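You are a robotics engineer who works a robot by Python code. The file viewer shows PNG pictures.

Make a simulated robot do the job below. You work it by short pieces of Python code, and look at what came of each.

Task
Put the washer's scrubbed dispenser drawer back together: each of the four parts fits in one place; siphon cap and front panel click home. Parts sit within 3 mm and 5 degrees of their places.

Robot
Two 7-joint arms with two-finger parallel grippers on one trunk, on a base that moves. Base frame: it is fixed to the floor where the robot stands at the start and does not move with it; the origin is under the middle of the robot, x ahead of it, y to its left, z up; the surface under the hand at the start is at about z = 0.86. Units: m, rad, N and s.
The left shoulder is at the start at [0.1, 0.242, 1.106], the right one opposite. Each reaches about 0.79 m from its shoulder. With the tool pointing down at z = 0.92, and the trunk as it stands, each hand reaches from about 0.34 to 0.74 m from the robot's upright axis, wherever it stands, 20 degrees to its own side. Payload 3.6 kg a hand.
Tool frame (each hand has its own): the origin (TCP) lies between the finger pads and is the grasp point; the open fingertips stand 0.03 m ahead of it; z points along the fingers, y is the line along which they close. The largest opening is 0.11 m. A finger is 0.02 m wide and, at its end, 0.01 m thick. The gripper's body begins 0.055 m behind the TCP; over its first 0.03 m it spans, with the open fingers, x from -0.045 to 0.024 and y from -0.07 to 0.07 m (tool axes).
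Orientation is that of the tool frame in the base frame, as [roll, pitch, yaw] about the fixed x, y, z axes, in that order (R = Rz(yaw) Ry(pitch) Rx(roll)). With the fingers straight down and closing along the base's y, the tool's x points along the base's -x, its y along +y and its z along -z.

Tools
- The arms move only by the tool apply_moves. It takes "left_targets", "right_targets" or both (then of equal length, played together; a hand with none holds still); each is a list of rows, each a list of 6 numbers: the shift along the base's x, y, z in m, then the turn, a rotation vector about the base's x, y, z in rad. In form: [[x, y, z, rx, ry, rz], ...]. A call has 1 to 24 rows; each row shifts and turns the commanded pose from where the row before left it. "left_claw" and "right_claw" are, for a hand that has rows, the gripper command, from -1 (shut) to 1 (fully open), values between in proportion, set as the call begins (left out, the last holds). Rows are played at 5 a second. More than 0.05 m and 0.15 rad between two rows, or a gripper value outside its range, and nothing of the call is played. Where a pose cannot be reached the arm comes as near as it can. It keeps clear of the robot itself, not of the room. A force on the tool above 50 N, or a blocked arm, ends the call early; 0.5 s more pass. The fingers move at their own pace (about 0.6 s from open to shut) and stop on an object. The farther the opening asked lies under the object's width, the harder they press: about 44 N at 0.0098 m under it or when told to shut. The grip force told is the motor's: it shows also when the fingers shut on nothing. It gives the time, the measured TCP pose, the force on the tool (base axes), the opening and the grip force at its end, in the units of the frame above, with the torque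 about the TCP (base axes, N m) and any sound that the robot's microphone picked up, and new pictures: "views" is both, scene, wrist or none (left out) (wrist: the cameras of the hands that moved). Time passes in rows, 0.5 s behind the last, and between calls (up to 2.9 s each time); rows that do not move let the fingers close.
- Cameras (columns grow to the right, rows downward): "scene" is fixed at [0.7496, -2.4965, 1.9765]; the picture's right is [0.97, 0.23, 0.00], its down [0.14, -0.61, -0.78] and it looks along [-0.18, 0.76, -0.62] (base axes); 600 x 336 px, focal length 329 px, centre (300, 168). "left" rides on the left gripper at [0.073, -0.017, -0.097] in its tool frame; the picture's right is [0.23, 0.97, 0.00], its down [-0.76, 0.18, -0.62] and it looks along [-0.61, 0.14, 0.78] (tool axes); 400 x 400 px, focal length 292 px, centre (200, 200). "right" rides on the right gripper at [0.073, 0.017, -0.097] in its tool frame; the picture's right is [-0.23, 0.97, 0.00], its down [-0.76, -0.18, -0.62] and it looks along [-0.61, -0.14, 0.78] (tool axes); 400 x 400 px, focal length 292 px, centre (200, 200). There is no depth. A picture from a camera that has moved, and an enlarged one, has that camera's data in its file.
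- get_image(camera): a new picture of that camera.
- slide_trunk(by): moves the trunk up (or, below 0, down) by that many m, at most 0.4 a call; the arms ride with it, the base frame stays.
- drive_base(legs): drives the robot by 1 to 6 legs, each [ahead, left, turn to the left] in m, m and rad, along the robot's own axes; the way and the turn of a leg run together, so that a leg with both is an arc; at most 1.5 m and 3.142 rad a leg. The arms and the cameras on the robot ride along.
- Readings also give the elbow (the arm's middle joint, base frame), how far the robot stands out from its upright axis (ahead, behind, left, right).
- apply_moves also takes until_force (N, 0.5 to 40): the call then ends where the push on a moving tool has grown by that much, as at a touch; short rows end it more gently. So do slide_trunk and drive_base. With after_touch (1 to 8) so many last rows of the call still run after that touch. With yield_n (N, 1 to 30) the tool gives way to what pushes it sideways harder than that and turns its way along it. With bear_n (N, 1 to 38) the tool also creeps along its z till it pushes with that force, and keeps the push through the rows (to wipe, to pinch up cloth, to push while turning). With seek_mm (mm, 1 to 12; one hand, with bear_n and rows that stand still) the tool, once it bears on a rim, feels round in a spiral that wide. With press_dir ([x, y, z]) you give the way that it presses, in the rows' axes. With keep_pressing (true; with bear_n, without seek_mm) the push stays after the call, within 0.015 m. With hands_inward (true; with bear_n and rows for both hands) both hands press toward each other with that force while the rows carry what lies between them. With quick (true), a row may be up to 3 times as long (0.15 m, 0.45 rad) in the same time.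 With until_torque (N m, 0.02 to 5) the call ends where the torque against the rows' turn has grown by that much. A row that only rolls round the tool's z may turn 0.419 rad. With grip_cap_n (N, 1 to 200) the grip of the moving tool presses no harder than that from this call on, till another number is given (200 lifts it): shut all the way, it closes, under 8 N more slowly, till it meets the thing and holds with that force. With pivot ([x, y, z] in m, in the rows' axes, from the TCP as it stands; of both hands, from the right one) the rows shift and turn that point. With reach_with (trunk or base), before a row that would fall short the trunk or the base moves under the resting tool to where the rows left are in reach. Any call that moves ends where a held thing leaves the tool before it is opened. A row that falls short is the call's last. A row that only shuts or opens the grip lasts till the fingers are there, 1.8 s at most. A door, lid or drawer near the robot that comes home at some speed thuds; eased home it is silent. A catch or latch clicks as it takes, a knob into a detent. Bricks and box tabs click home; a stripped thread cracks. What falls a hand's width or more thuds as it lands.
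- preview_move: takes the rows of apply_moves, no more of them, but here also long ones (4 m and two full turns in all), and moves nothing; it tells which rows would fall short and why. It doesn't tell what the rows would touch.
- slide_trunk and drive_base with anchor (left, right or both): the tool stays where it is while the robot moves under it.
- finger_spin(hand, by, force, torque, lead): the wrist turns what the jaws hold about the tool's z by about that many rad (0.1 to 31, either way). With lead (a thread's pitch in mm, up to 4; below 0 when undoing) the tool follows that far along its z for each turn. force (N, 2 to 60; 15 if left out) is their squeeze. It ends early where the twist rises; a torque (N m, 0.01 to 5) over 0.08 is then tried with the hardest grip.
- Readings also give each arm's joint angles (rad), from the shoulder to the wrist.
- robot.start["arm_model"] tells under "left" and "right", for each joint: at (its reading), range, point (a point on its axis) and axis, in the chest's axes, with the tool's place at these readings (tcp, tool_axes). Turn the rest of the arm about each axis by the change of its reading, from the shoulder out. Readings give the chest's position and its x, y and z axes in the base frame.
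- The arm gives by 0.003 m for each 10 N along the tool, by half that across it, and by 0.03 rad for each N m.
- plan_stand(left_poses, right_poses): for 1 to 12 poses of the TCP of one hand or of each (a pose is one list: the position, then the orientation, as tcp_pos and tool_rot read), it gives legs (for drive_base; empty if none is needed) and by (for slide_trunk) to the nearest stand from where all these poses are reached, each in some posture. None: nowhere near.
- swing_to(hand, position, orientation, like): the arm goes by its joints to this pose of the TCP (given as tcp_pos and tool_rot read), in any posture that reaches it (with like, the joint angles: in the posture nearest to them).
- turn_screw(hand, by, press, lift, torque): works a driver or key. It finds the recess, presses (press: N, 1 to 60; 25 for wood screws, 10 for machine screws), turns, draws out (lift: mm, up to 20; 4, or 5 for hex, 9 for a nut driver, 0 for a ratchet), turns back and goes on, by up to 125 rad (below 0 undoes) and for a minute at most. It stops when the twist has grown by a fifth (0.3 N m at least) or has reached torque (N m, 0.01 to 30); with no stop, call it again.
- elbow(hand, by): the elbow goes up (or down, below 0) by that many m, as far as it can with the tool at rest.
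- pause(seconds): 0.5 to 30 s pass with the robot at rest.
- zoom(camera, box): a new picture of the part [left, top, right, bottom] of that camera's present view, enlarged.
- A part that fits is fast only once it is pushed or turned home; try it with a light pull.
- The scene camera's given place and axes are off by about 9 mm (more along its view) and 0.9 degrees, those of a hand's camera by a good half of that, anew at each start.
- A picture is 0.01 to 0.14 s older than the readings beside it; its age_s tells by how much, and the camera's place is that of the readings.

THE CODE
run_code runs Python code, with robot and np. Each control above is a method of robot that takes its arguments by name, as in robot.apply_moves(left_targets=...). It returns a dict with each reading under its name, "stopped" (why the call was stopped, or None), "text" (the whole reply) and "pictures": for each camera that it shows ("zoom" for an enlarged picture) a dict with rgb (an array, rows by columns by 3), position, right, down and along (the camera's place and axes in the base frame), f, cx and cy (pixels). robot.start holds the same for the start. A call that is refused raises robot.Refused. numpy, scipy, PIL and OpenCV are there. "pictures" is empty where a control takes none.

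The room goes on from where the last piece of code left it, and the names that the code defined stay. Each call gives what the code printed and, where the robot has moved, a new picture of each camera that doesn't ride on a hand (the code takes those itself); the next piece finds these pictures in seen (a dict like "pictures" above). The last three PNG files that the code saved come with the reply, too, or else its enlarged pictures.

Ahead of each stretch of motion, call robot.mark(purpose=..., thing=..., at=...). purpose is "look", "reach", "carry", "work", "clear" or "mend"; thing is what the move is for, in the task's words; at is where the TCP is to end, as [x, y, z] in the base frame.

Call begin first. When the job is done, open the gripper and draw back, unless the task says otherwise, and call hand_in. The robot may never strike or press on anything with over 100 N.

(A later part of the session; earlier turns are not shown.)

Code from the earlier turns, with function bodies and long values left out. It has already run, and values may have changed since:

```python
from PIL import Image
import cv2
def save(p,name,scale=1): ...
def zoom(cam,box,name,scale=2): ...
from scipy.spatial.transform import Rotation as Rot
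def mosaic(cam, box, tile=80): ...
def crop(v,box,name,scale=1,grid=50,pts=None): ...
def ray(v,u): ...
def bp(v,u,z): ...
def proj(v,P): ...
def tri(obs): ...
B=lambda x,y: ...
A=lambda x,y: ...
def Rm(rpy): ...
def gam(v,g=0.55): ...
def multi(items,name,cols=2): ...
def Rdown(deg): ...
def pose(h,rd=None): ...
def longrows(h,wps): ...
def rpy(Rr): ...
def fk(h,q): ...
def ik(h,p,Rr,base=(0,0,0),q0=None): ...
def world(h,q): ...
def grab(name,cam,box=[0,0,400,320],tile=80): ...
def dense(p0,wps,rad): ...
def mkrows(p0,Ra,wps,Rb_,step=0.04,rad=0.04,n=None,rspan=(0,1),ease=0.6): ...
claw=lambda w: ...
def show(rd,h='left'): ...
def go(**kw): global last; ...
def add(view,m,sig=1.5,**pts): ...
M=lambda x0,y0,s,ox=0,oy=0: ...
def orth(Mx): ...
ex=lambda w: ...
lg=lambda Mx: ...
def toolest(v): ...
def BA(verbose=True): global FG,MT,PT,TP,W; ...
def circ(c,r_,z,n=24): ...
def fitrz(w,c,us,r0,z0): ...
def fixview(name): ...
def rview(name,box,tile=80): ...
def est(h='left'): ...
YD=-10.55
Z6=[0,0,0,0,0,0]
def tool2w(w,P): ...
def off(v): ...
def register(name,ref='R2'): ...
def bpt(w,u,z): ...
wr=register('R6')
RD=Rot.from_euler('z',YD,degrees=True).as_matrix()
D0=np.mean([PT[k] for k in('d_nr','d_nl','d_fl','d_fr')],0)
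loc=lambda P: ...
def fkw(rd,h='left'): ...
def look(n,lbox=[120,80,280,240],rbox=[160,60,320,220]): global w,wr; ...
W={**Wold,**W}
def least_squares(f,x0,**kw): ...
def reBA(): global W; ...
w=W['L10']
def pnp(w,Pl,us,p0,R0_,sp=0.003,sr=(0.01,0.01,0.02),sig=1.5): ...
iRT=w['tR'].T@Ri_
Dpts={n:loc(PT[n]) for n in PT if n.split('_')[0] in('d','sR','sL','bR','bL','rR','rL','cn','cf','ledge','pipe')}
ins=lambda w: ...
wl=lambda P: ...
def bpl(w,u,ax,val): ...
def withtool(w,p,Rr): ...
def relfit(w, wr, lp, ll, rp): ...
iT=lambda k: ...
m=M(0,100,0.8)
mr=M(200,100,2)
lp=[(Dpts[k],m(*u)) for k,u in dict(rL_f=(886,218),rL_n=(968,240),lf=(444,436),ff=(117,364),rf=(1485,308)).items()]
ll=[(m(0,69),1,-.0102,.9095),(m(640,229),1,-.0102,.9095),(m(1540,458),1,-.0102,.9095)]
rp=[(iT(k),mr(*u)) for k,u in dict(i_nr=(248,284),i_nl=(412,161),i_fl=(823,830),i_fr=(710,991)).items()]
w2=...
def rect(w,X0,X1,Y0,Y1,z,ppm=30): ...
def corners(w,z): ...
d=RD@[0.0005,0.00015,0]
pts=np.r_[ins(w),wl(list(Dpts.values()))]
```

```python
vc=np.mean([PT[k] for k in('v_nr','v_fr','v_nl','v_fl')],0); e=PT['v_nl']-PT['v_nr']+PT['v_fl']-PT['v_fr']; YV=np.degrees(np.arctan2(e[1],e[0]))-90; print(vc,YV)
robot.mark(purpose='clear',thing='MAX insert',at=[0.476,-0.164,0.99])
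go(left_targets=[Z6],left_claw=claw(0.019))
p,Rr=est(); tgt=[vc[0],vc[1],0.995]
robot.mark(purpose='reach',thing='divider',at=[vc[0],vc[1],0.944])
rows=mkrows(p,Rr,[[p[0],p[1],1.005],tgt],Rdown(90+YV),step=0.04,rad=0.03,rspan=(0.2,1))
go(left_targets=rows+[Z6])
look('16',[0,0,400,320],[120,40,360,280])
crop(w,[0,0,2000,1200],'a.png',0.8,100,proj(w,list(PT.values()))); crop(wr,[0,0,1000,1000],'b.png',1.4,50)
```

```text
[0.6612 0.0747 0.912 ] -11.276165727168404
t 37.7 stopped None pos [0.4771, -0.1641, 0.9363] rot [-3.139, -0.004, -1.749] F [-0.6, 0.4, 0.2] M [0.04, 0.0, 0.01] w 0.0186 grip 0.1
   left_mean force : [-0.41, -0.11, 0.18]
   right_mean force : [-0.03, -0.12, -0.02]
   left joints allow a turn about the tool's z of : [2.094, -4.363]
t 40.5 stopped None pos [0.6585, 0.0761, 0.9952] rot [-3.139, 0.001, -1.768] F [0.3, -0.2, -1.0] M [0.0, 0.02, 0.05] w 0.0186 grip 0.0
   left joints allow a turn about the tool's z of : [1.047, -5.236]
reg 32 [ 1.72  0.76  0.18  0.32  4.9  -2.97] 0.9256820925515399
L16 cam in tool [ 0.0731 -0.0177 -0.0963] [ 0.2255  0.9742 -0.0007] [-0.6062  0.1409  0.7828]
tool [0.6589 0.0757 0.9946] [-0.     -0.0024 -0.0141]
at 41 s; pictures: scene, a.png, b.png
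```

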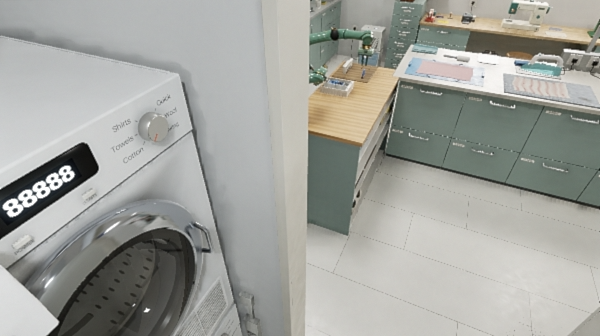

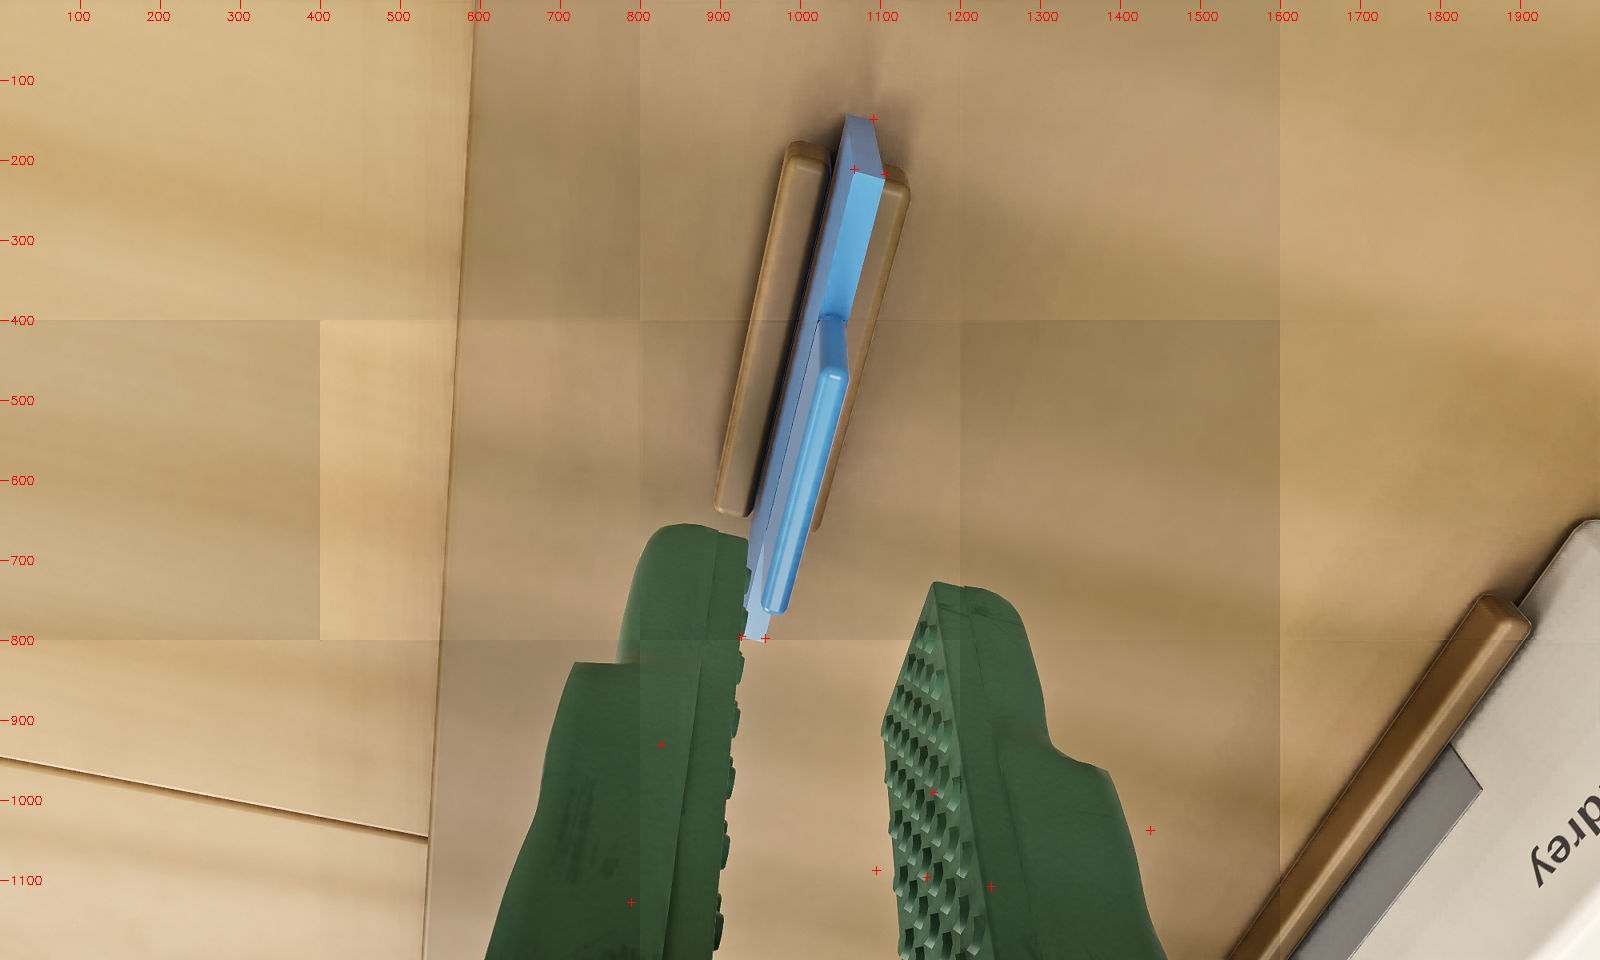

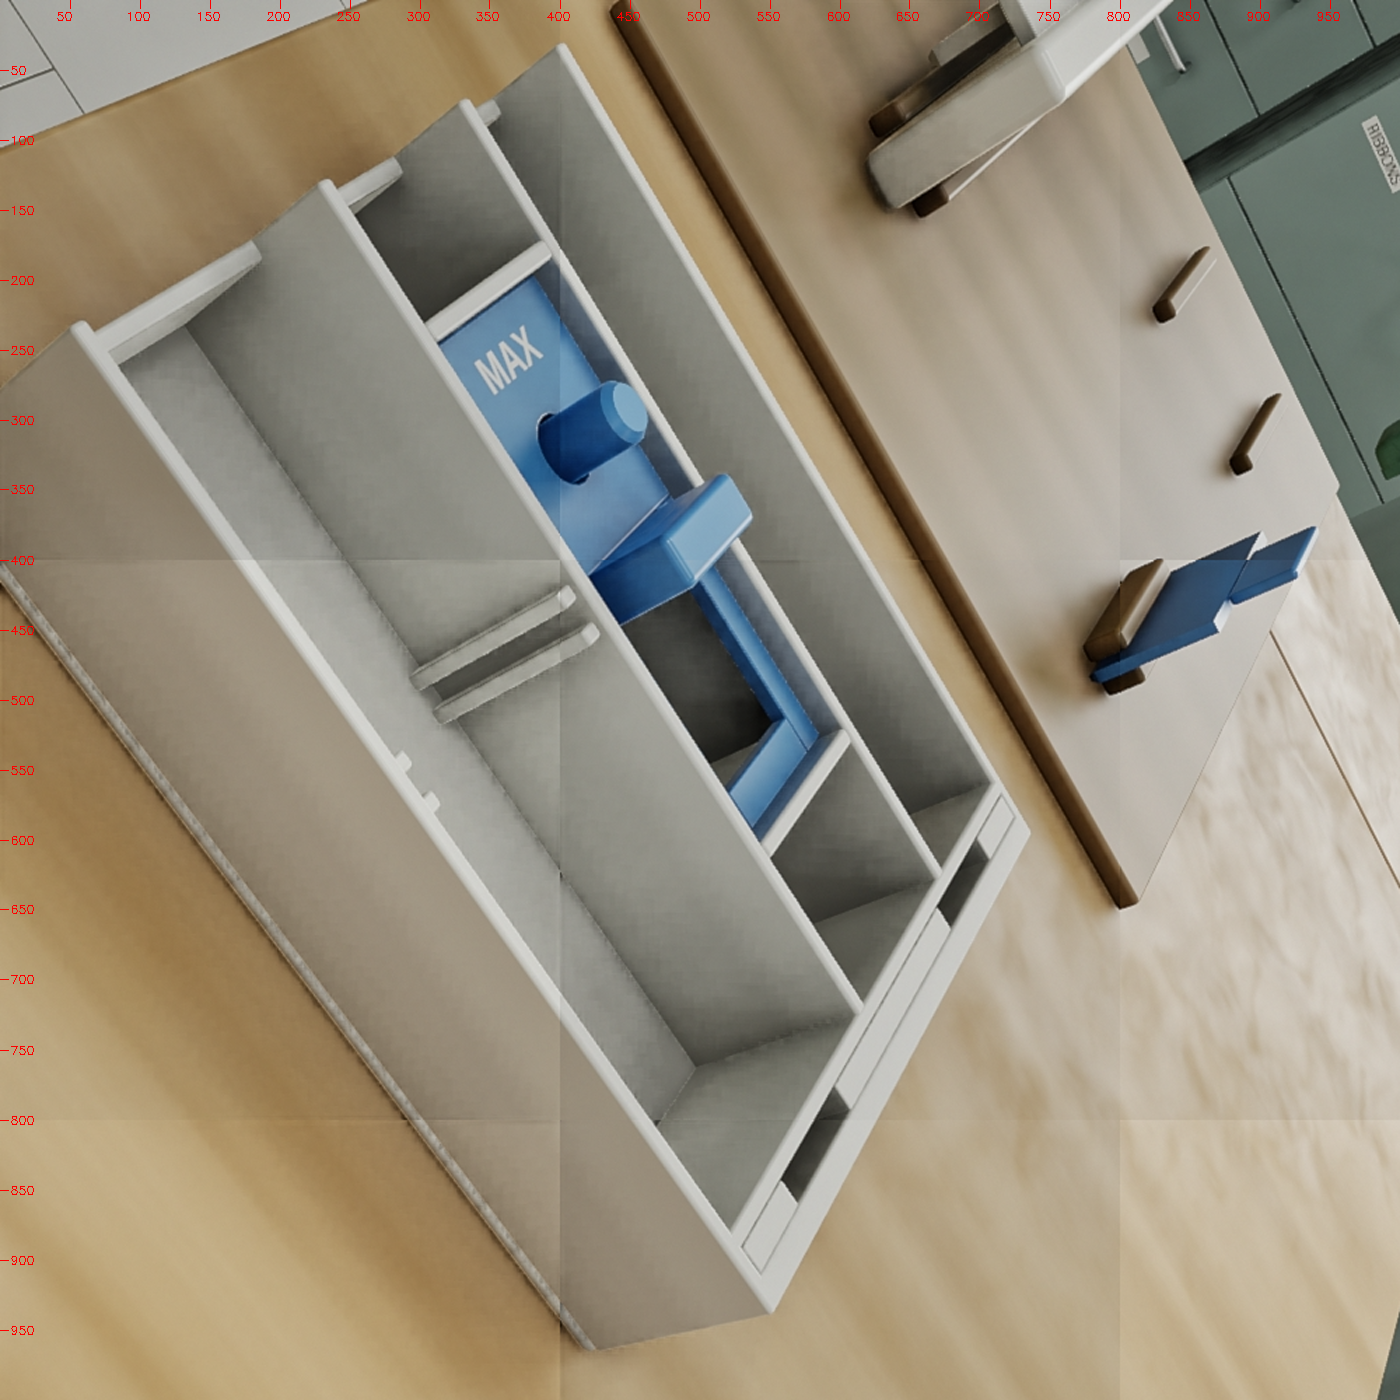

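```python
add('L16',M(0,0,0.8),v_nr=(885,179),v_fr=(854,171),v_nl=(764,642),v_bnr=(873,119))
PTold=dict(PT); W2old=W['R2']; reBA(); w=W['L16']
vc=np.mean([PT[k] for k in('v_nr','v_fr','v_nl','v_fl')],0); e=PT['v_nl']-PT['v_nr']; YV=np.degrees(np.arctan2(e[1],e[0]))-90; print(vc,YV)
RV=Rot.from_euler('z',YV,degrees=True).as_matrix()
for n in PT:
    if n[:2]=='v_': print(n,(PT[n]-vc)@RV)
m=M(0,0,0.8)
for z in (0.932,0.934): print('tab',(bp(w,m(835,373),z)-vc)@RV,(bp(w,m(773,614),z)-vc)@RV)
print('tab base',(bp(w,m(834,316),.912)-vc)@RV, 'bfr',(bp(w,m(848,113),.8695)-vc)@RV)
p,Rr=w['tp'],w['tR']; tgt=[vc[0],vc[1],0.944]; print(p,lg(Rr@Rdown(90+YV).T))
robot.mark(purpose='reach',thing='divider',at=tgt)
go(left_targets=mkrows(p,Rr,[[tgt[0],tgt[1],0.975],tgt],ex(-0.7*lg(Rr@Rdown(90+YV).T))@Rr,step=0.02,rad=0.008))
look('17',[120,0,280,240],[250,80,330,160])
multi([(w,[0,0,800,1200],1,50,proj(w,list(PT.values()))),(wr,[0,0,400,400],2,50)],'a.png')
```

```text
L0 rms 0.77 [] dpose [-0.   0.1  0.1 -0.   0.1  0.2]
L1 rms 0.48 [] dpose [ 0.5 -0.  -0.1 -0.2 -0.3 -0.3]
L10 rms 0.52 [] dpose [ 0.   0.1  0.  -0.  -0.1  0.1]
L16 rms 0.37 [] dpose [-0.1 -0.1 -0.2  0.1  0.1 -0. ]
L2 rms 0.67 [] dpose [ 0.2 -0.1 -0.1 -0.   0.  -0.1]
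L3 rms 0.04 [] dpose [-0.1 -0.  -0.  -0.   0.  -0. ]
L5 rms 1.0 [] dpose [-0.3  0.3 -0.   0.1  0.2  0.2]
R0 rms 0.43 [] dpose [-0.1  0.4  0.4  0.5 -0.1  0.9]
R1 rms 0.39 [] dpose [-0.1 -0.9 -0.  -1.  -0.1 -0.9]
R2 rms 0.83 [('seam', array([-1.6,  3.6]))] dpose [ 0.   0.2 -0.   0.5  0.3  0.1]
x [-0.1 -1.3]
x [1.6 1.2]
mount [ -6.5  -0.6  14.    4.4 -16.   -8.8  -4.   -4.8  10.1   8.2  -3.2  -3.2] 
sd [0.5 0.2 0.9 1.3 1.5 1.2 0.5 0.3 0.9 1.3 1.4 1.2] 
finger [-0.0003 -0.0003  0.0008 -0.0013  0.0007] [0.0004 0.0001 0.0002 0.001  0.0077] cost 36.147613754032804
[0.6612 0.0748 0.912 ] -11.374667033000676
v_bnr [-0.0021 -0.0354 -0.042 ]
v_fl [ 0.0019  0.0357 -0.    ]
v_fr [ 0.0021 -0.0355  0.    ]
v_nl [-0.002   0.0354 -0.0001]
v_nr [-0.002  -0.0356  0.0001]
tab [-0.0001 -0.0169  0.02  ] [-0.0002  0.0184  0.02  ]
tab [ 0.0001 -0.0175  0.022 ] [-0.      0.0172  0.022 ]
tab base [ 0.     -0.0176 -0.    ] bfr [ 0.0019 -0.0353 -0.0425]
[0.6589 0.0755 0.9944] [ 0.     -0.0024  0.0003]
t 41.7 stopped None pos [0.6641, 0.0748, 0.9433] rot [-3.138, 0.004, -1.769] F [0.3, -0.5, 0.8] M [-0.01, 0.01, 0.0] w 0.0186 grip 0.1
   left joints allow a turn about the tool's z of : [1.047, -5.061]
reg 3 [-0.01 -0.03 -0.09 -1.13  0.23 -0.03] 0.05978620720664196
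L17 cam in tool [ 0.0741 -0.0152 -0.0978] [0.2284 0.9736 0.0001] [-0.606   0.1421  0.7826]
tool [0.6631 0.0741 0.9434] [ 0.0028 -0.0044 -0.0136]
at 42 s; pictures: scene, a.png
```

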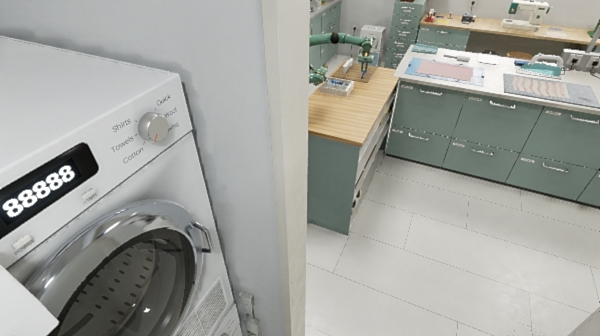

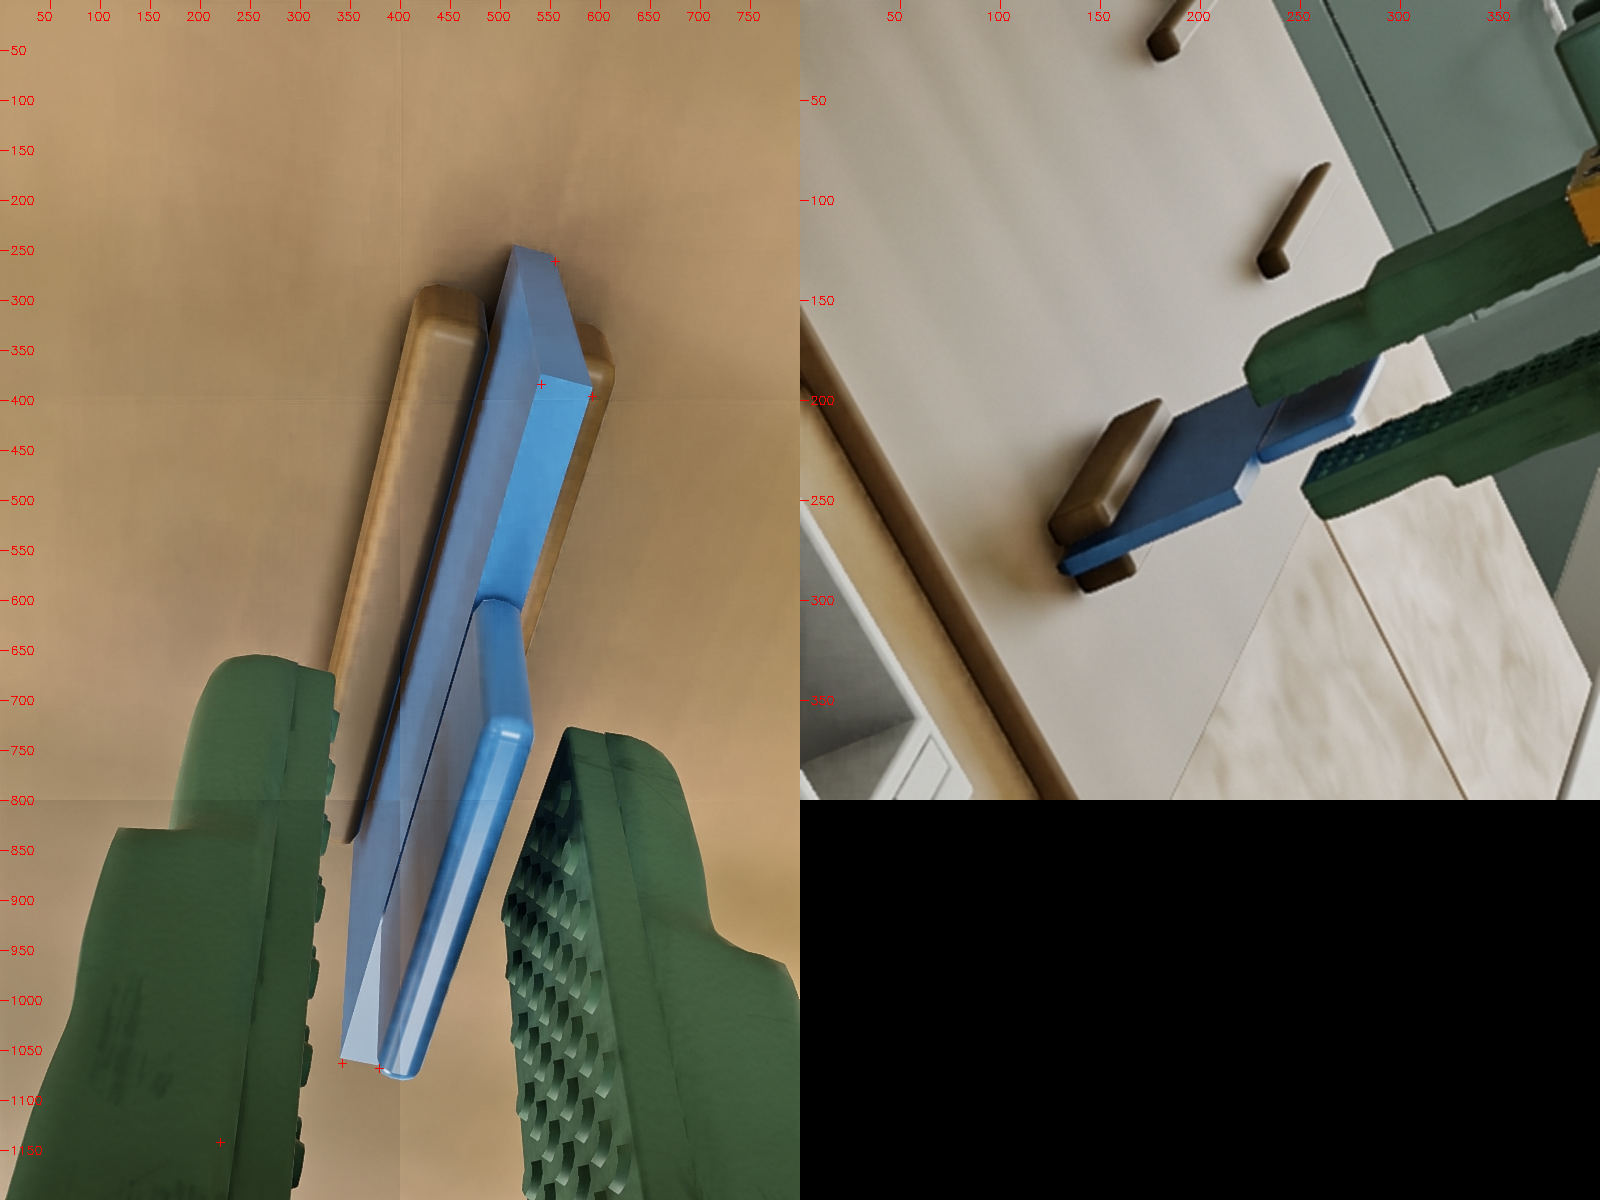

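```python
print(bpt(w,(566,380),0.0314),bpt(w,(360,1062),0.0314))
d=RV@[-0.0018,0,0]
go(left_targets=[[d[0],d[1],0,0,0,0],Z6,Z6],left_claw=-1)
look('18',[120,0,280,240],[250,80,330,160])
multi([(w,[0,0,800,1200],1,50,proj(w,list(PT.values()))),(wr,[0,0,400,400],2,50)],'a.png')
```

```text
[0.036  0.0019 0.0314] [-0.0351  0.0019  0.0314]
t 42.5 stopped None pos [0.6607, 0.0733, 0.9445] rot [-3.14, 0.004, -1.769] F [-0.9, 0.5, 1.1] M [0.02, 0.01, -0.01] w 0.0025 grip 44.1
   left_mean force : [-0.26, 0.11, 0.31]
   right_mean force : [-0.2, -0.33, 0.1]
   left joints allow a turn about the tool's z of : [1.222, -5.061]
few
L18 cam in tool [ 0.0711 -0.0158 -0.0975] [0.2295 0.9734 0.0002] [-0.6063  0.1427  0.7823]
tool [0.6603 0.0741 0.9445] [ 0.0035 -0.0025 -0.0131]
at 42 s; pictures: scene, a.png
```

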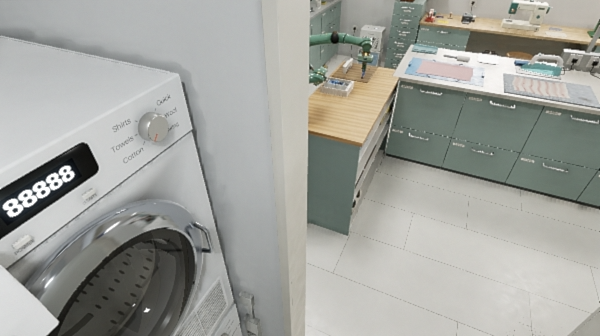

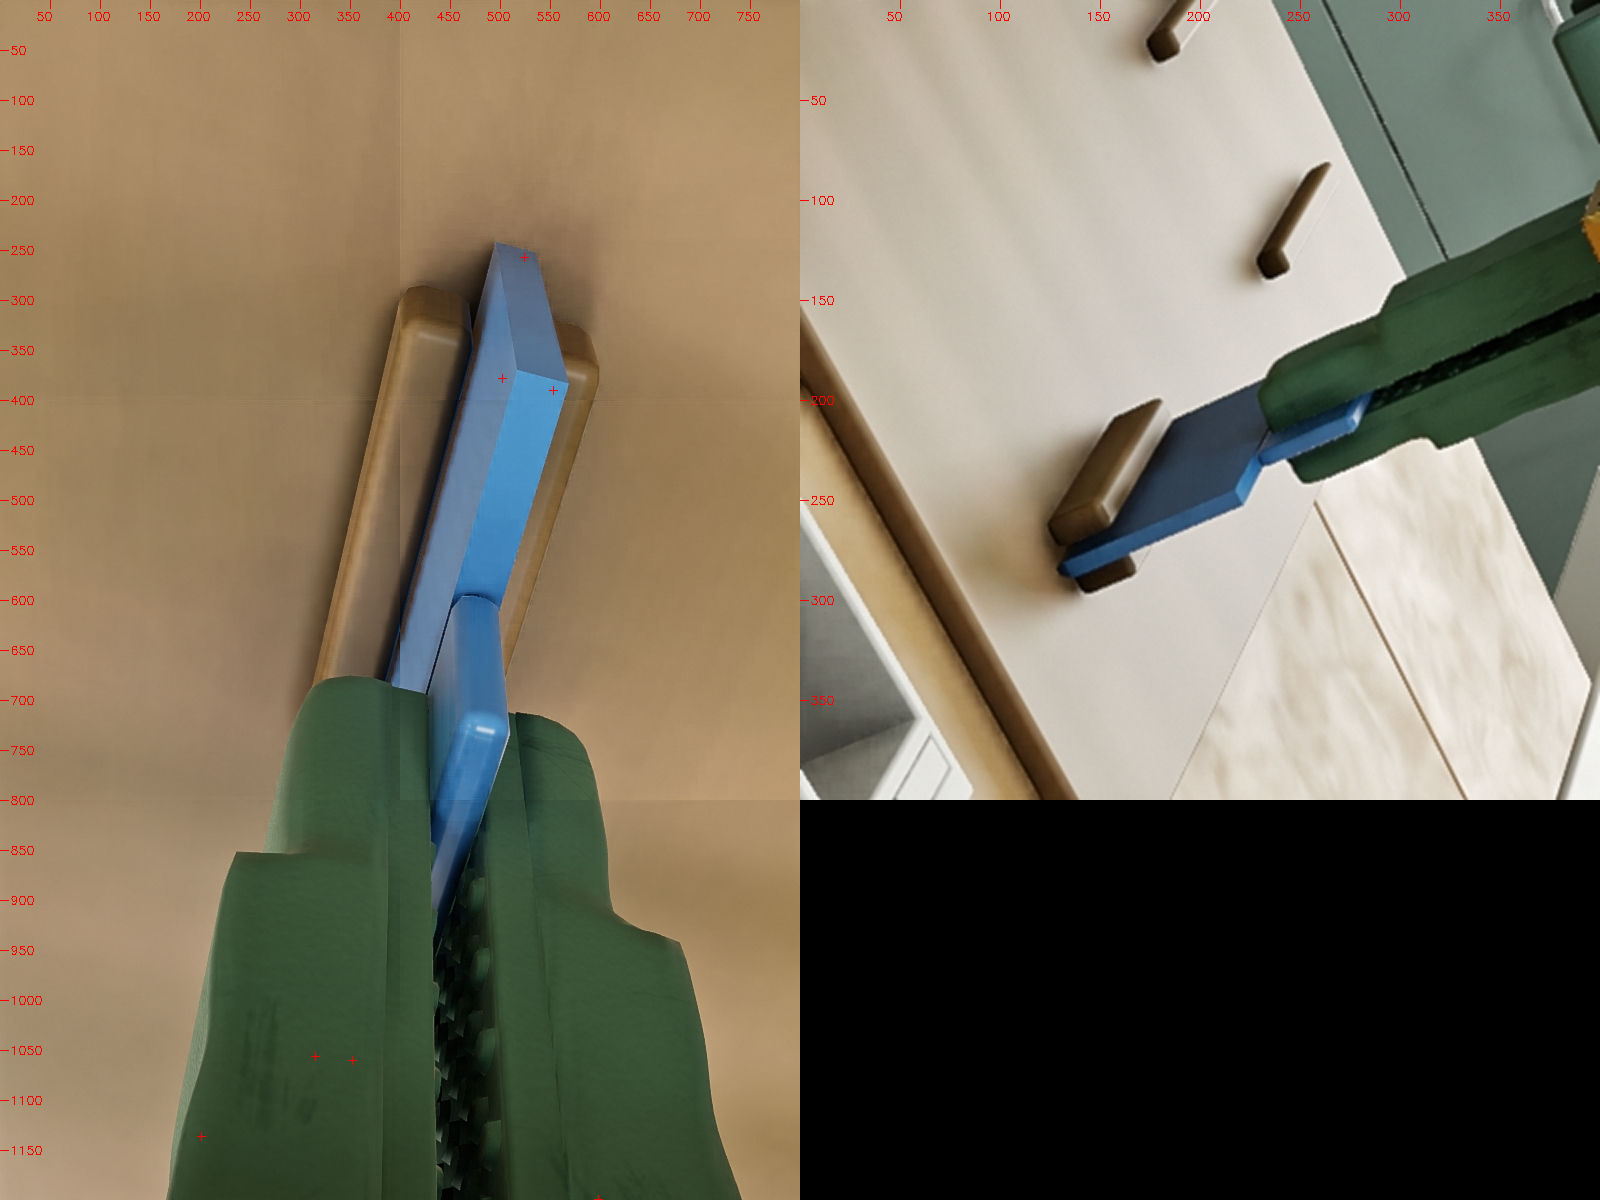

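```python
VL=dict(nr=[-.002,-.0354,0],fr=[.002,-.0354,0],nl=[-.002,.0354,0],fl=[.002,.0354,0],bnr=[-.002,-.0354,-.0425],bfr=[.002,-.0354,-.0425],bnl=[-.002,.0354,-.0425],bfl=[.002,.0354,-.0425],tb=[0,-.0176,0])
o=dict(fr=(516,370),nr=(568,383),bfr=(496,241),bnr=(537,251),tb=(475,594))
pv,Rv=pnp(w,[VL[k] for k in o],list(o.values()),tool2w(w,[0.0005,0,0.032]),w['tR']@Rdown(90).T,sp=0.001,sr=(.004,.004,.004))
vpT=w['tR'].T@(pv-w['tp']); vRT=w['tR'].T@Rv; print(vpT,lg(Rdown(90)@vRT))
vT=lambda k:vpT+vRT@np.array(VL[k])
goal=wl([-0.0151,-0.050,0.959])+[-0.0018,-0.0006,0]; Rg=ex([0,0,0.004])@RD@vRT.T; tgt=goal-Rg@vpT; print(tgt,lg(Rg@Rdown(90+YD).T))
p,Rr=w['tp']+[0.001,0,-0.0003],w['tR']
robot.mark(purpose='carry',thing='divider',at=[tgt[0],tgt[1],0.939])
rows=mkrows(p,Rr,[[p[0],p[1],1.03],[tgt[0],tgt[1],1.025],tgt],Rg,step=0.04,rad=0.035)
print(robot.preview_move(left_targets=rows)['text'])
go(left_targets=rows+[Z6])
look('19',[0,0,400,320],[100,40,340,280])
div=lambda w:tool2w(w,[vT(k) for k in VL])
pts=np.r_[div(w),wl(list(Dpts.values()))]
crop(w,[0,0,2000,1300],'a.png',0.8,100,proj(w,pts)); crop(wr,[0,0,1000,1000],'b.png',1.4,50,proj(wr,pts))
```

```text
pnp [ 0.1  0.2  0.4  1.8  6.7 -3.3] res [ 0.3  0.1 -1.   0.5 -0.2 -0.9 -2.   0.   2.6 -0. ]
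[ 0.0003 -0.0001  0.0316] [ 0.0005  0.007  -0.0034]
[ 0.461  -0.2278  0.9906] [-0.0017 -0.0068  0.0074]
every row is in reach
t 45.9 stopped None pos [0.4629, -0.2263, 0.9923] rot [-3.138, 0.002, -1.751] F [-0.3, 0.3, -0.2] M [-0.01, 0.02, 0.02] w 0.0025 grip 44.0
   left joints allow a turn about the tool's z of : [2.094, -4.189]
reg 22 [-0.55  1.55 -0.54  0.3   0.83 -7.42] 0.14895531636395276
L19 cam in tool [ 0.0743 -0.0168 -0.0967] [0.2298 0.9732 0.0002] [-0.6059  0.1428  0.7827]
tool [ 0.4627 -0.2272  0.9919] [ 0.0009 -0.0041  0.005 ]
at 46 s; pictures: scene, a.png, b.png
```

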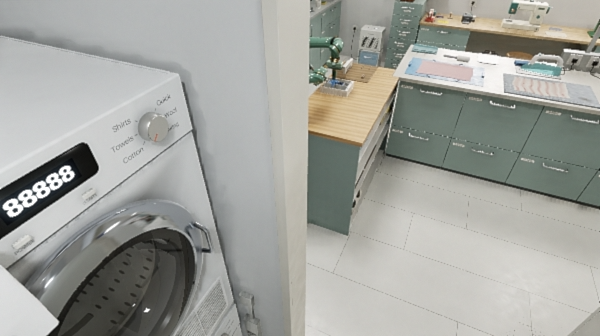

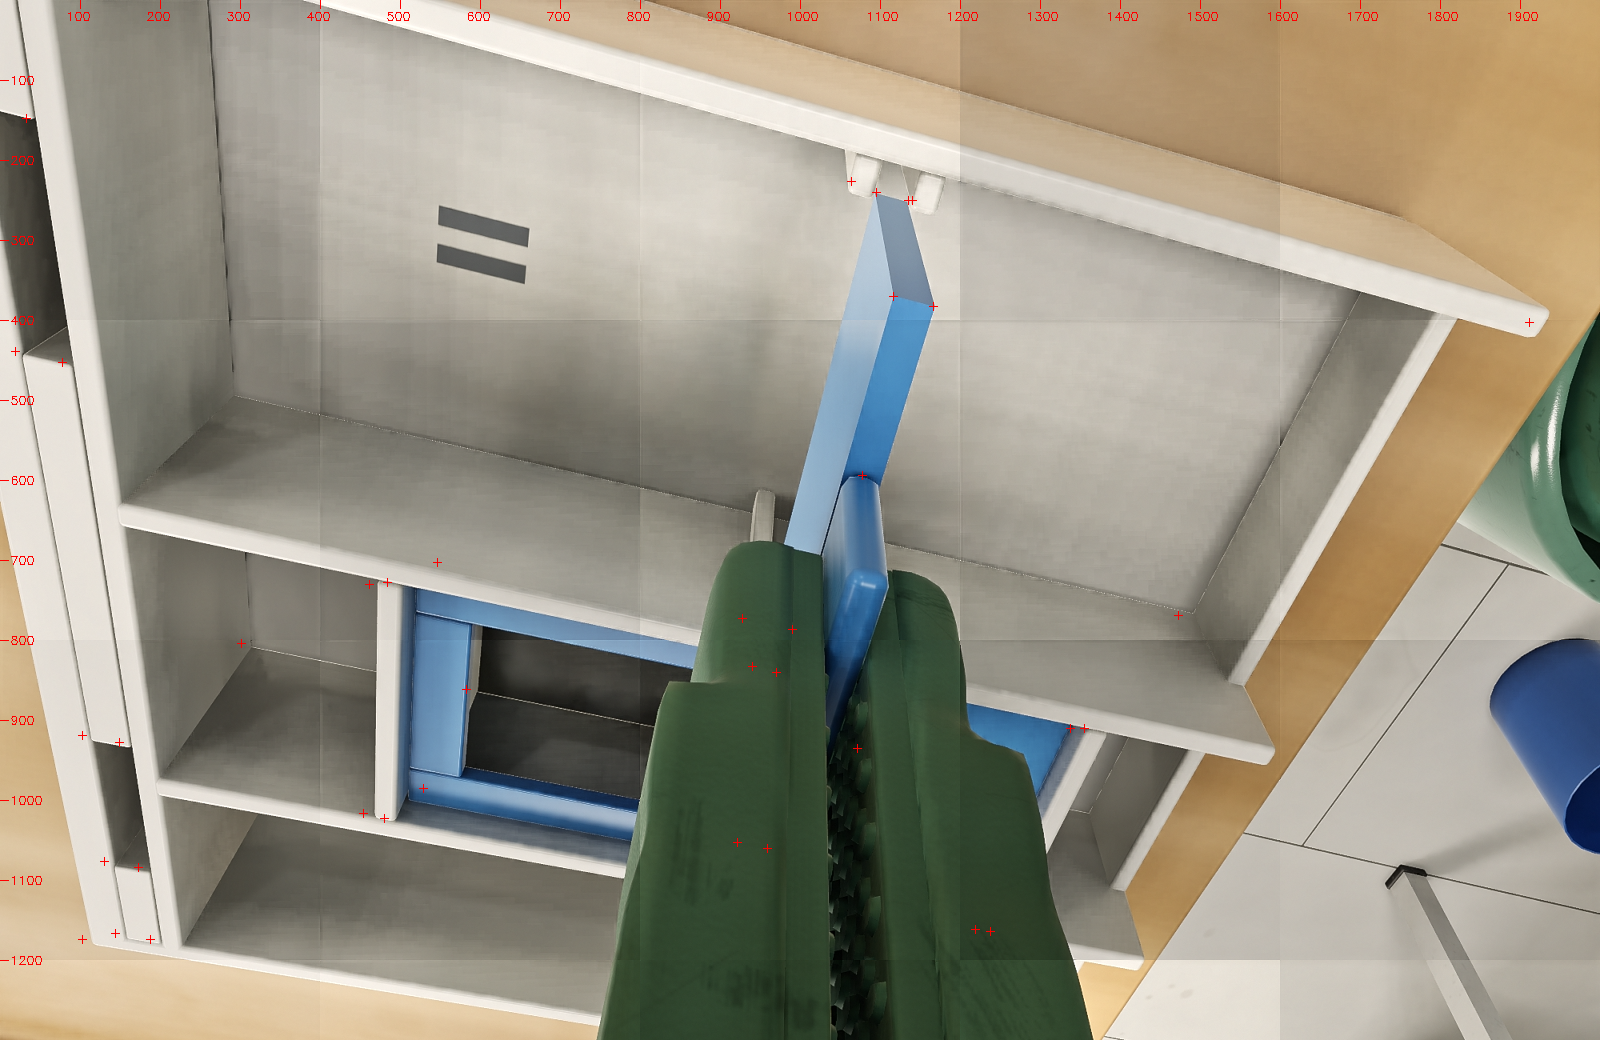

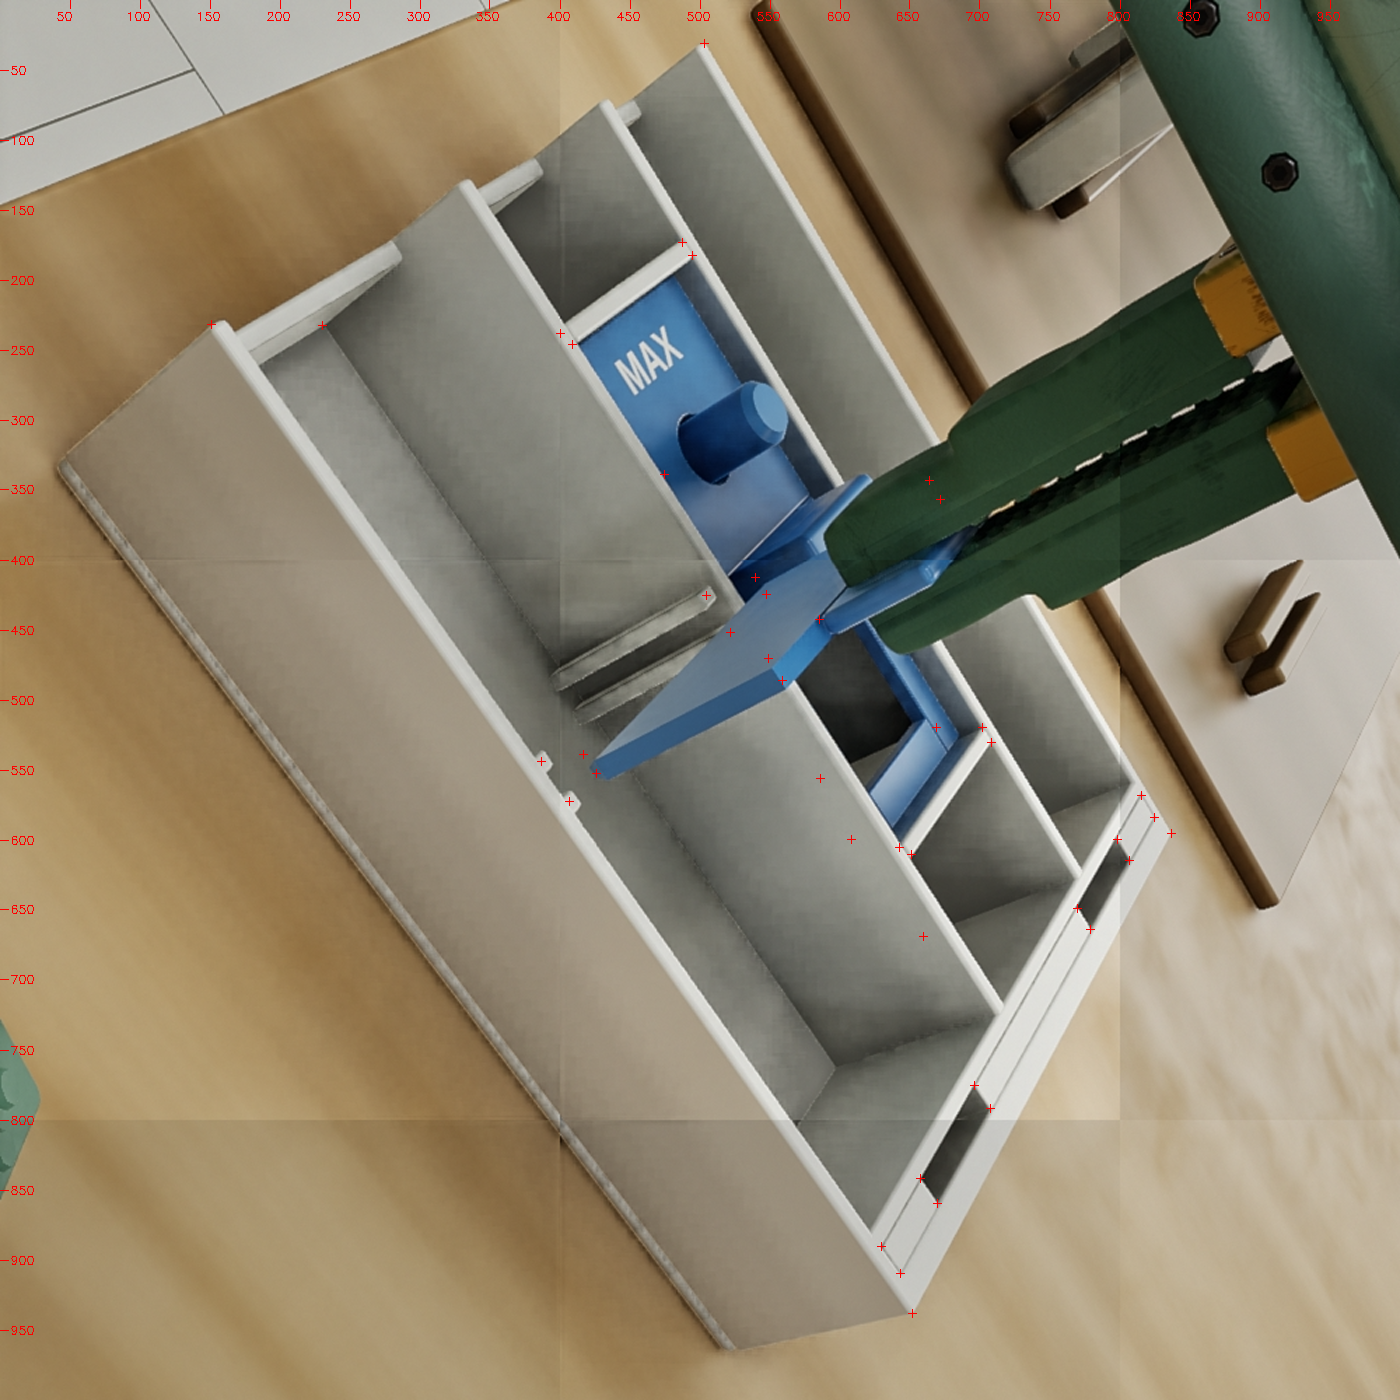

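```python
D0n=np.mean([PT[k] for k in('d_nr','d_nl','d_fl','d_fr')],0); print(D0n-D0, loc(PT['d_fl'])-loc(PT['d_nl'])); D0=np.r_[D0n[:2],0]
m=M(0,0,0.8); mr=M(0,0,1.4)
lp=[(Dpts[k],m(*u)) for k,u in dict(rR_f=(866,178),rR_n=(929,195),sR_nl=(72,365),sR_fl=(24,354),sR_nr=(35,120),sL_nr=(131,747),sL_fr=(92,741),sL_nl=(150,873),sL_fl=(115,866),bL_n=(161,944),bL_f=(126,938),rf=(1194,613),ff=(250,647)).items()]
ll=[(m(*u),1,-.0861,.9095) for u in [(305,0),(845,149),(1455,316)]]+[(m(*u),1,-.0102,.9095) for u in [(130,526),(690,644),(1200,750)]]
rp=[(vT(k),mr(*u)) for k,u in dict(bnr=(592,761),bfr=(606,781),nr=(771,668),fr=(785,688)).items()]
for a_ in ([],rp):
    w2=relfit(w,wr,lp,ll,a_)
    for k in ('bnr','bfr','bnl','bfl','nr'): print(k,loc(tool2w(w2,vT(k))))
    print('rot',lg(RD.T@w2['tR']@vRT))
W19=w2
for k,u in dict(bnr=(1137,251),bfr=(1096,241),nr=(1168,383),fr=(1116,370)).items():
    P,e=tri([(w2,np.array(u,float)),(wr,np.array(dict(bnr=mr(592,761),bfr=mr(606,781),nr=mr(771,668),fr=mr(785,688))[k]))]); print(k,loc(P),e)
Image.fromarray(np.hstack([rect(w2,-26,-4,-94,-72,.9075,30),rect(W['L5'],-26,-4,-28,-6,.9075,30)])).save('a.png')
crop(wr,[340,440,600,620],'b.png',5,20,proj(wr,np.r_[div(w2),wl(list(Dpts.values()))]))
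```

```text
[-0.      0.      0.9096] [ 0.2098 -0.0002 -0.    ]
rel [ 2.15  1.1  -1.08 -0.47  1.61 -7.25] res [ 0.5 -1.8 -0.3 -1.1 -0.1 -0.2  0.3 -0.5  0.1 -1.  -0.6  0.   0.9 -0.6 -0.3 -0.6  0.5  0.2  0.2  0.1  0.7  0.3 -0.8 -0.6  0.5 -0.3 -1.2 -0.9 -1.1 -1.4 -0.7
 -1.2  0.7  0.4 -1.1 -0.2  0.8 -0.7]
bnr [-0.0158 -0.0839  0.9166]
bfr [-0.0118 -0.0839  0.9166]
bnl [-0.0154 -0.0131  0.9167]
bfl [-0.0114 -0.0131  0.9167]
nr [-0.0156 -0.0839  0.9591]
rot [ 0.0013  0.0046 -0.0056]
rel [ 2.29  1.05 -1.08 -0.03  2.28 -6.77] res [ 1.  -1.7  0.2 -0.9  0.1 -0.2  0.4 -0.5  0.3 -1.1 -0.6  0.1  1.  -0.5 -0.3 -0.6  0.5  0.2  0.2  0.1  0.7  0.3 -0.8 -0.6  0.4 -0.3 -1.1 -0.9 -1.2 -1.4 -0.7
 -1.2 -1.7 -0.3 -2.  -0.6  1.  -0.8  0.9 -0.1  0.8  0.4 -1.1 -0.   1.1 -0.7]
bnr [-0.0157 -0.0839  0.9166]
bfr [-0.0117 -0.0839  0.9166]
bnl [-0.0153 -0.0131  0.9167]
bfl [-0.0113 -0.0131  0.9167]
nr [-0.0155 -0.084   0.9591]
rot [ 0.0016  0.0053 -0.0051]
bnr [-0.0156 -0.0842  0.9175] [array([-1.6, -1.3]), array([-0.2, -0.8])]
bfr [-0.0114 -0.0841  0.9175] [array([-1.8, -1.5]), array([-0.2, -0.9])]
nr [-0.0155 -0.0839  0.9586] [array([-1.2, -1. ]), array([-0.1, -0.5])]
fr [-0.0115 -0.0839  0.9587] [array([0.2, 0.2]), array([0. , 0.1])]
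at 46 s; pictures: a.png, b.png
```

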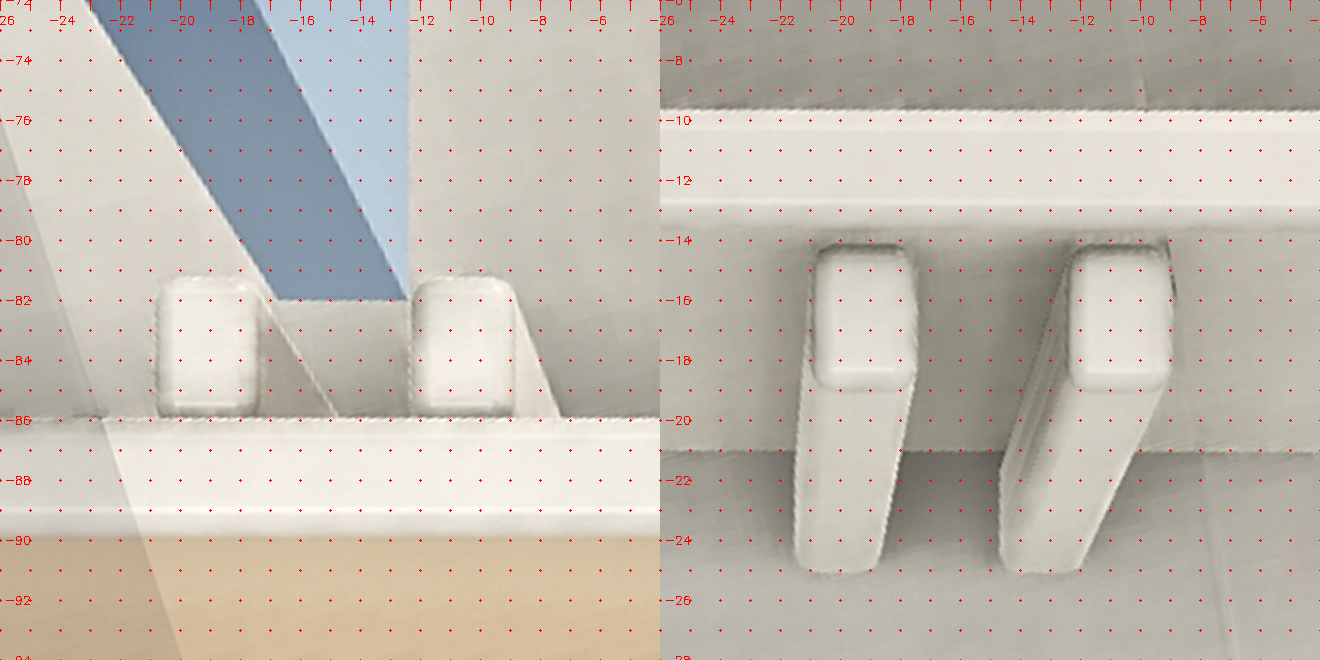

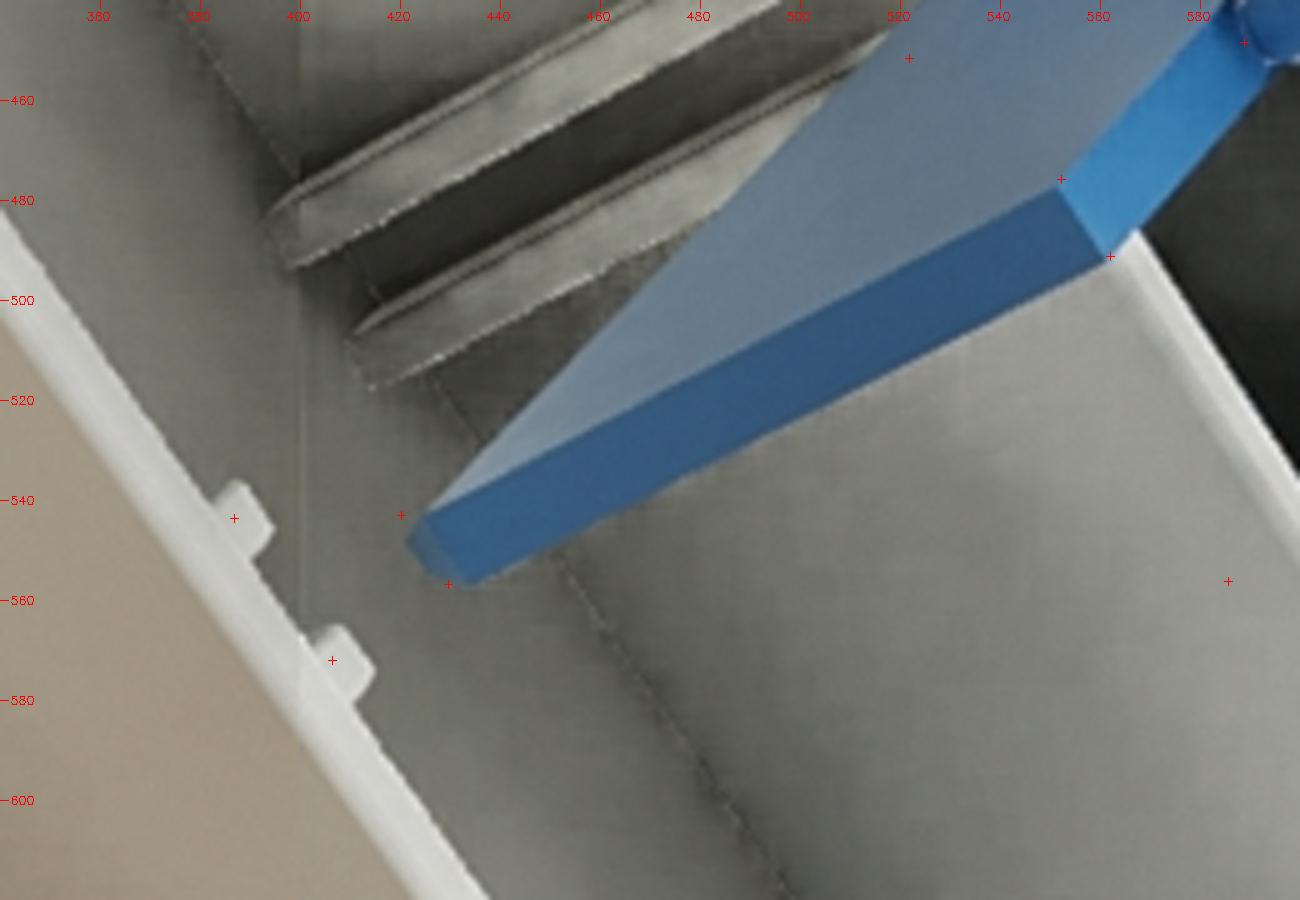

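```python
d=RD@[-0.0012,-0.0014,0]
robot.mark(purpose='carry',thing='divider',at=[0.4615,-0.228,0.938])
go(left_targets=[[d[0],d[1],-0.002,0,0,0.003]]+[[0,0,-0.002,0,0,0]]*5+[[0,0,-0.005,0,0,0]]*7+[[0,0,-0.002,0,0,0]]*5,until_force=5)
look('20',[0,0,400,320],[100,40,340,280])
pts=np.r_[div(w),wl(list(Dpts.values()))]
crop(w,[0,0,2000,1300],'a.png',0.8,100,proj(w,pts)); crop(wr,[0,0,1000,1000],'b.png',1.4,50,proj(wr,pts))
```

```text
t 50.1 stopped stopped in row 18 (left hand): the force on the tool changed by as much as was asked; the commanded pose now lies on the row's line, as far along as the tool got pos [0.4599, -0.2293, 0.9396] rot [-3.138, 0.002, -1.751] F [-0.6, 0.0, 2.6] M [0.01, 0.03, -0.01] w 0.0025 grip 44.1
   left joints allow a turn about the tool's z of : [2.269, -4.189]
   stopped in row 18 (left hand) : the force on the tool changed by as much as was asked; the commanded pose now lies on the row's line, as far along as the tool got
reg 18 [ 1.55  1.09 -0.48  0.08  0.65 -3.57] 0.12391477078891455
L20 cam in tool [ 0.0727 -0.0164 -0.0988] [0.2291 0.9733 0.0027] [-0.6068  0.1406  0.7823]
tool [ 0.4598 -0.2294  0.9402] [ 0.0012 -0.0053  0.0047]
at 50 s; pictures: scene, a.png, b.png
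```

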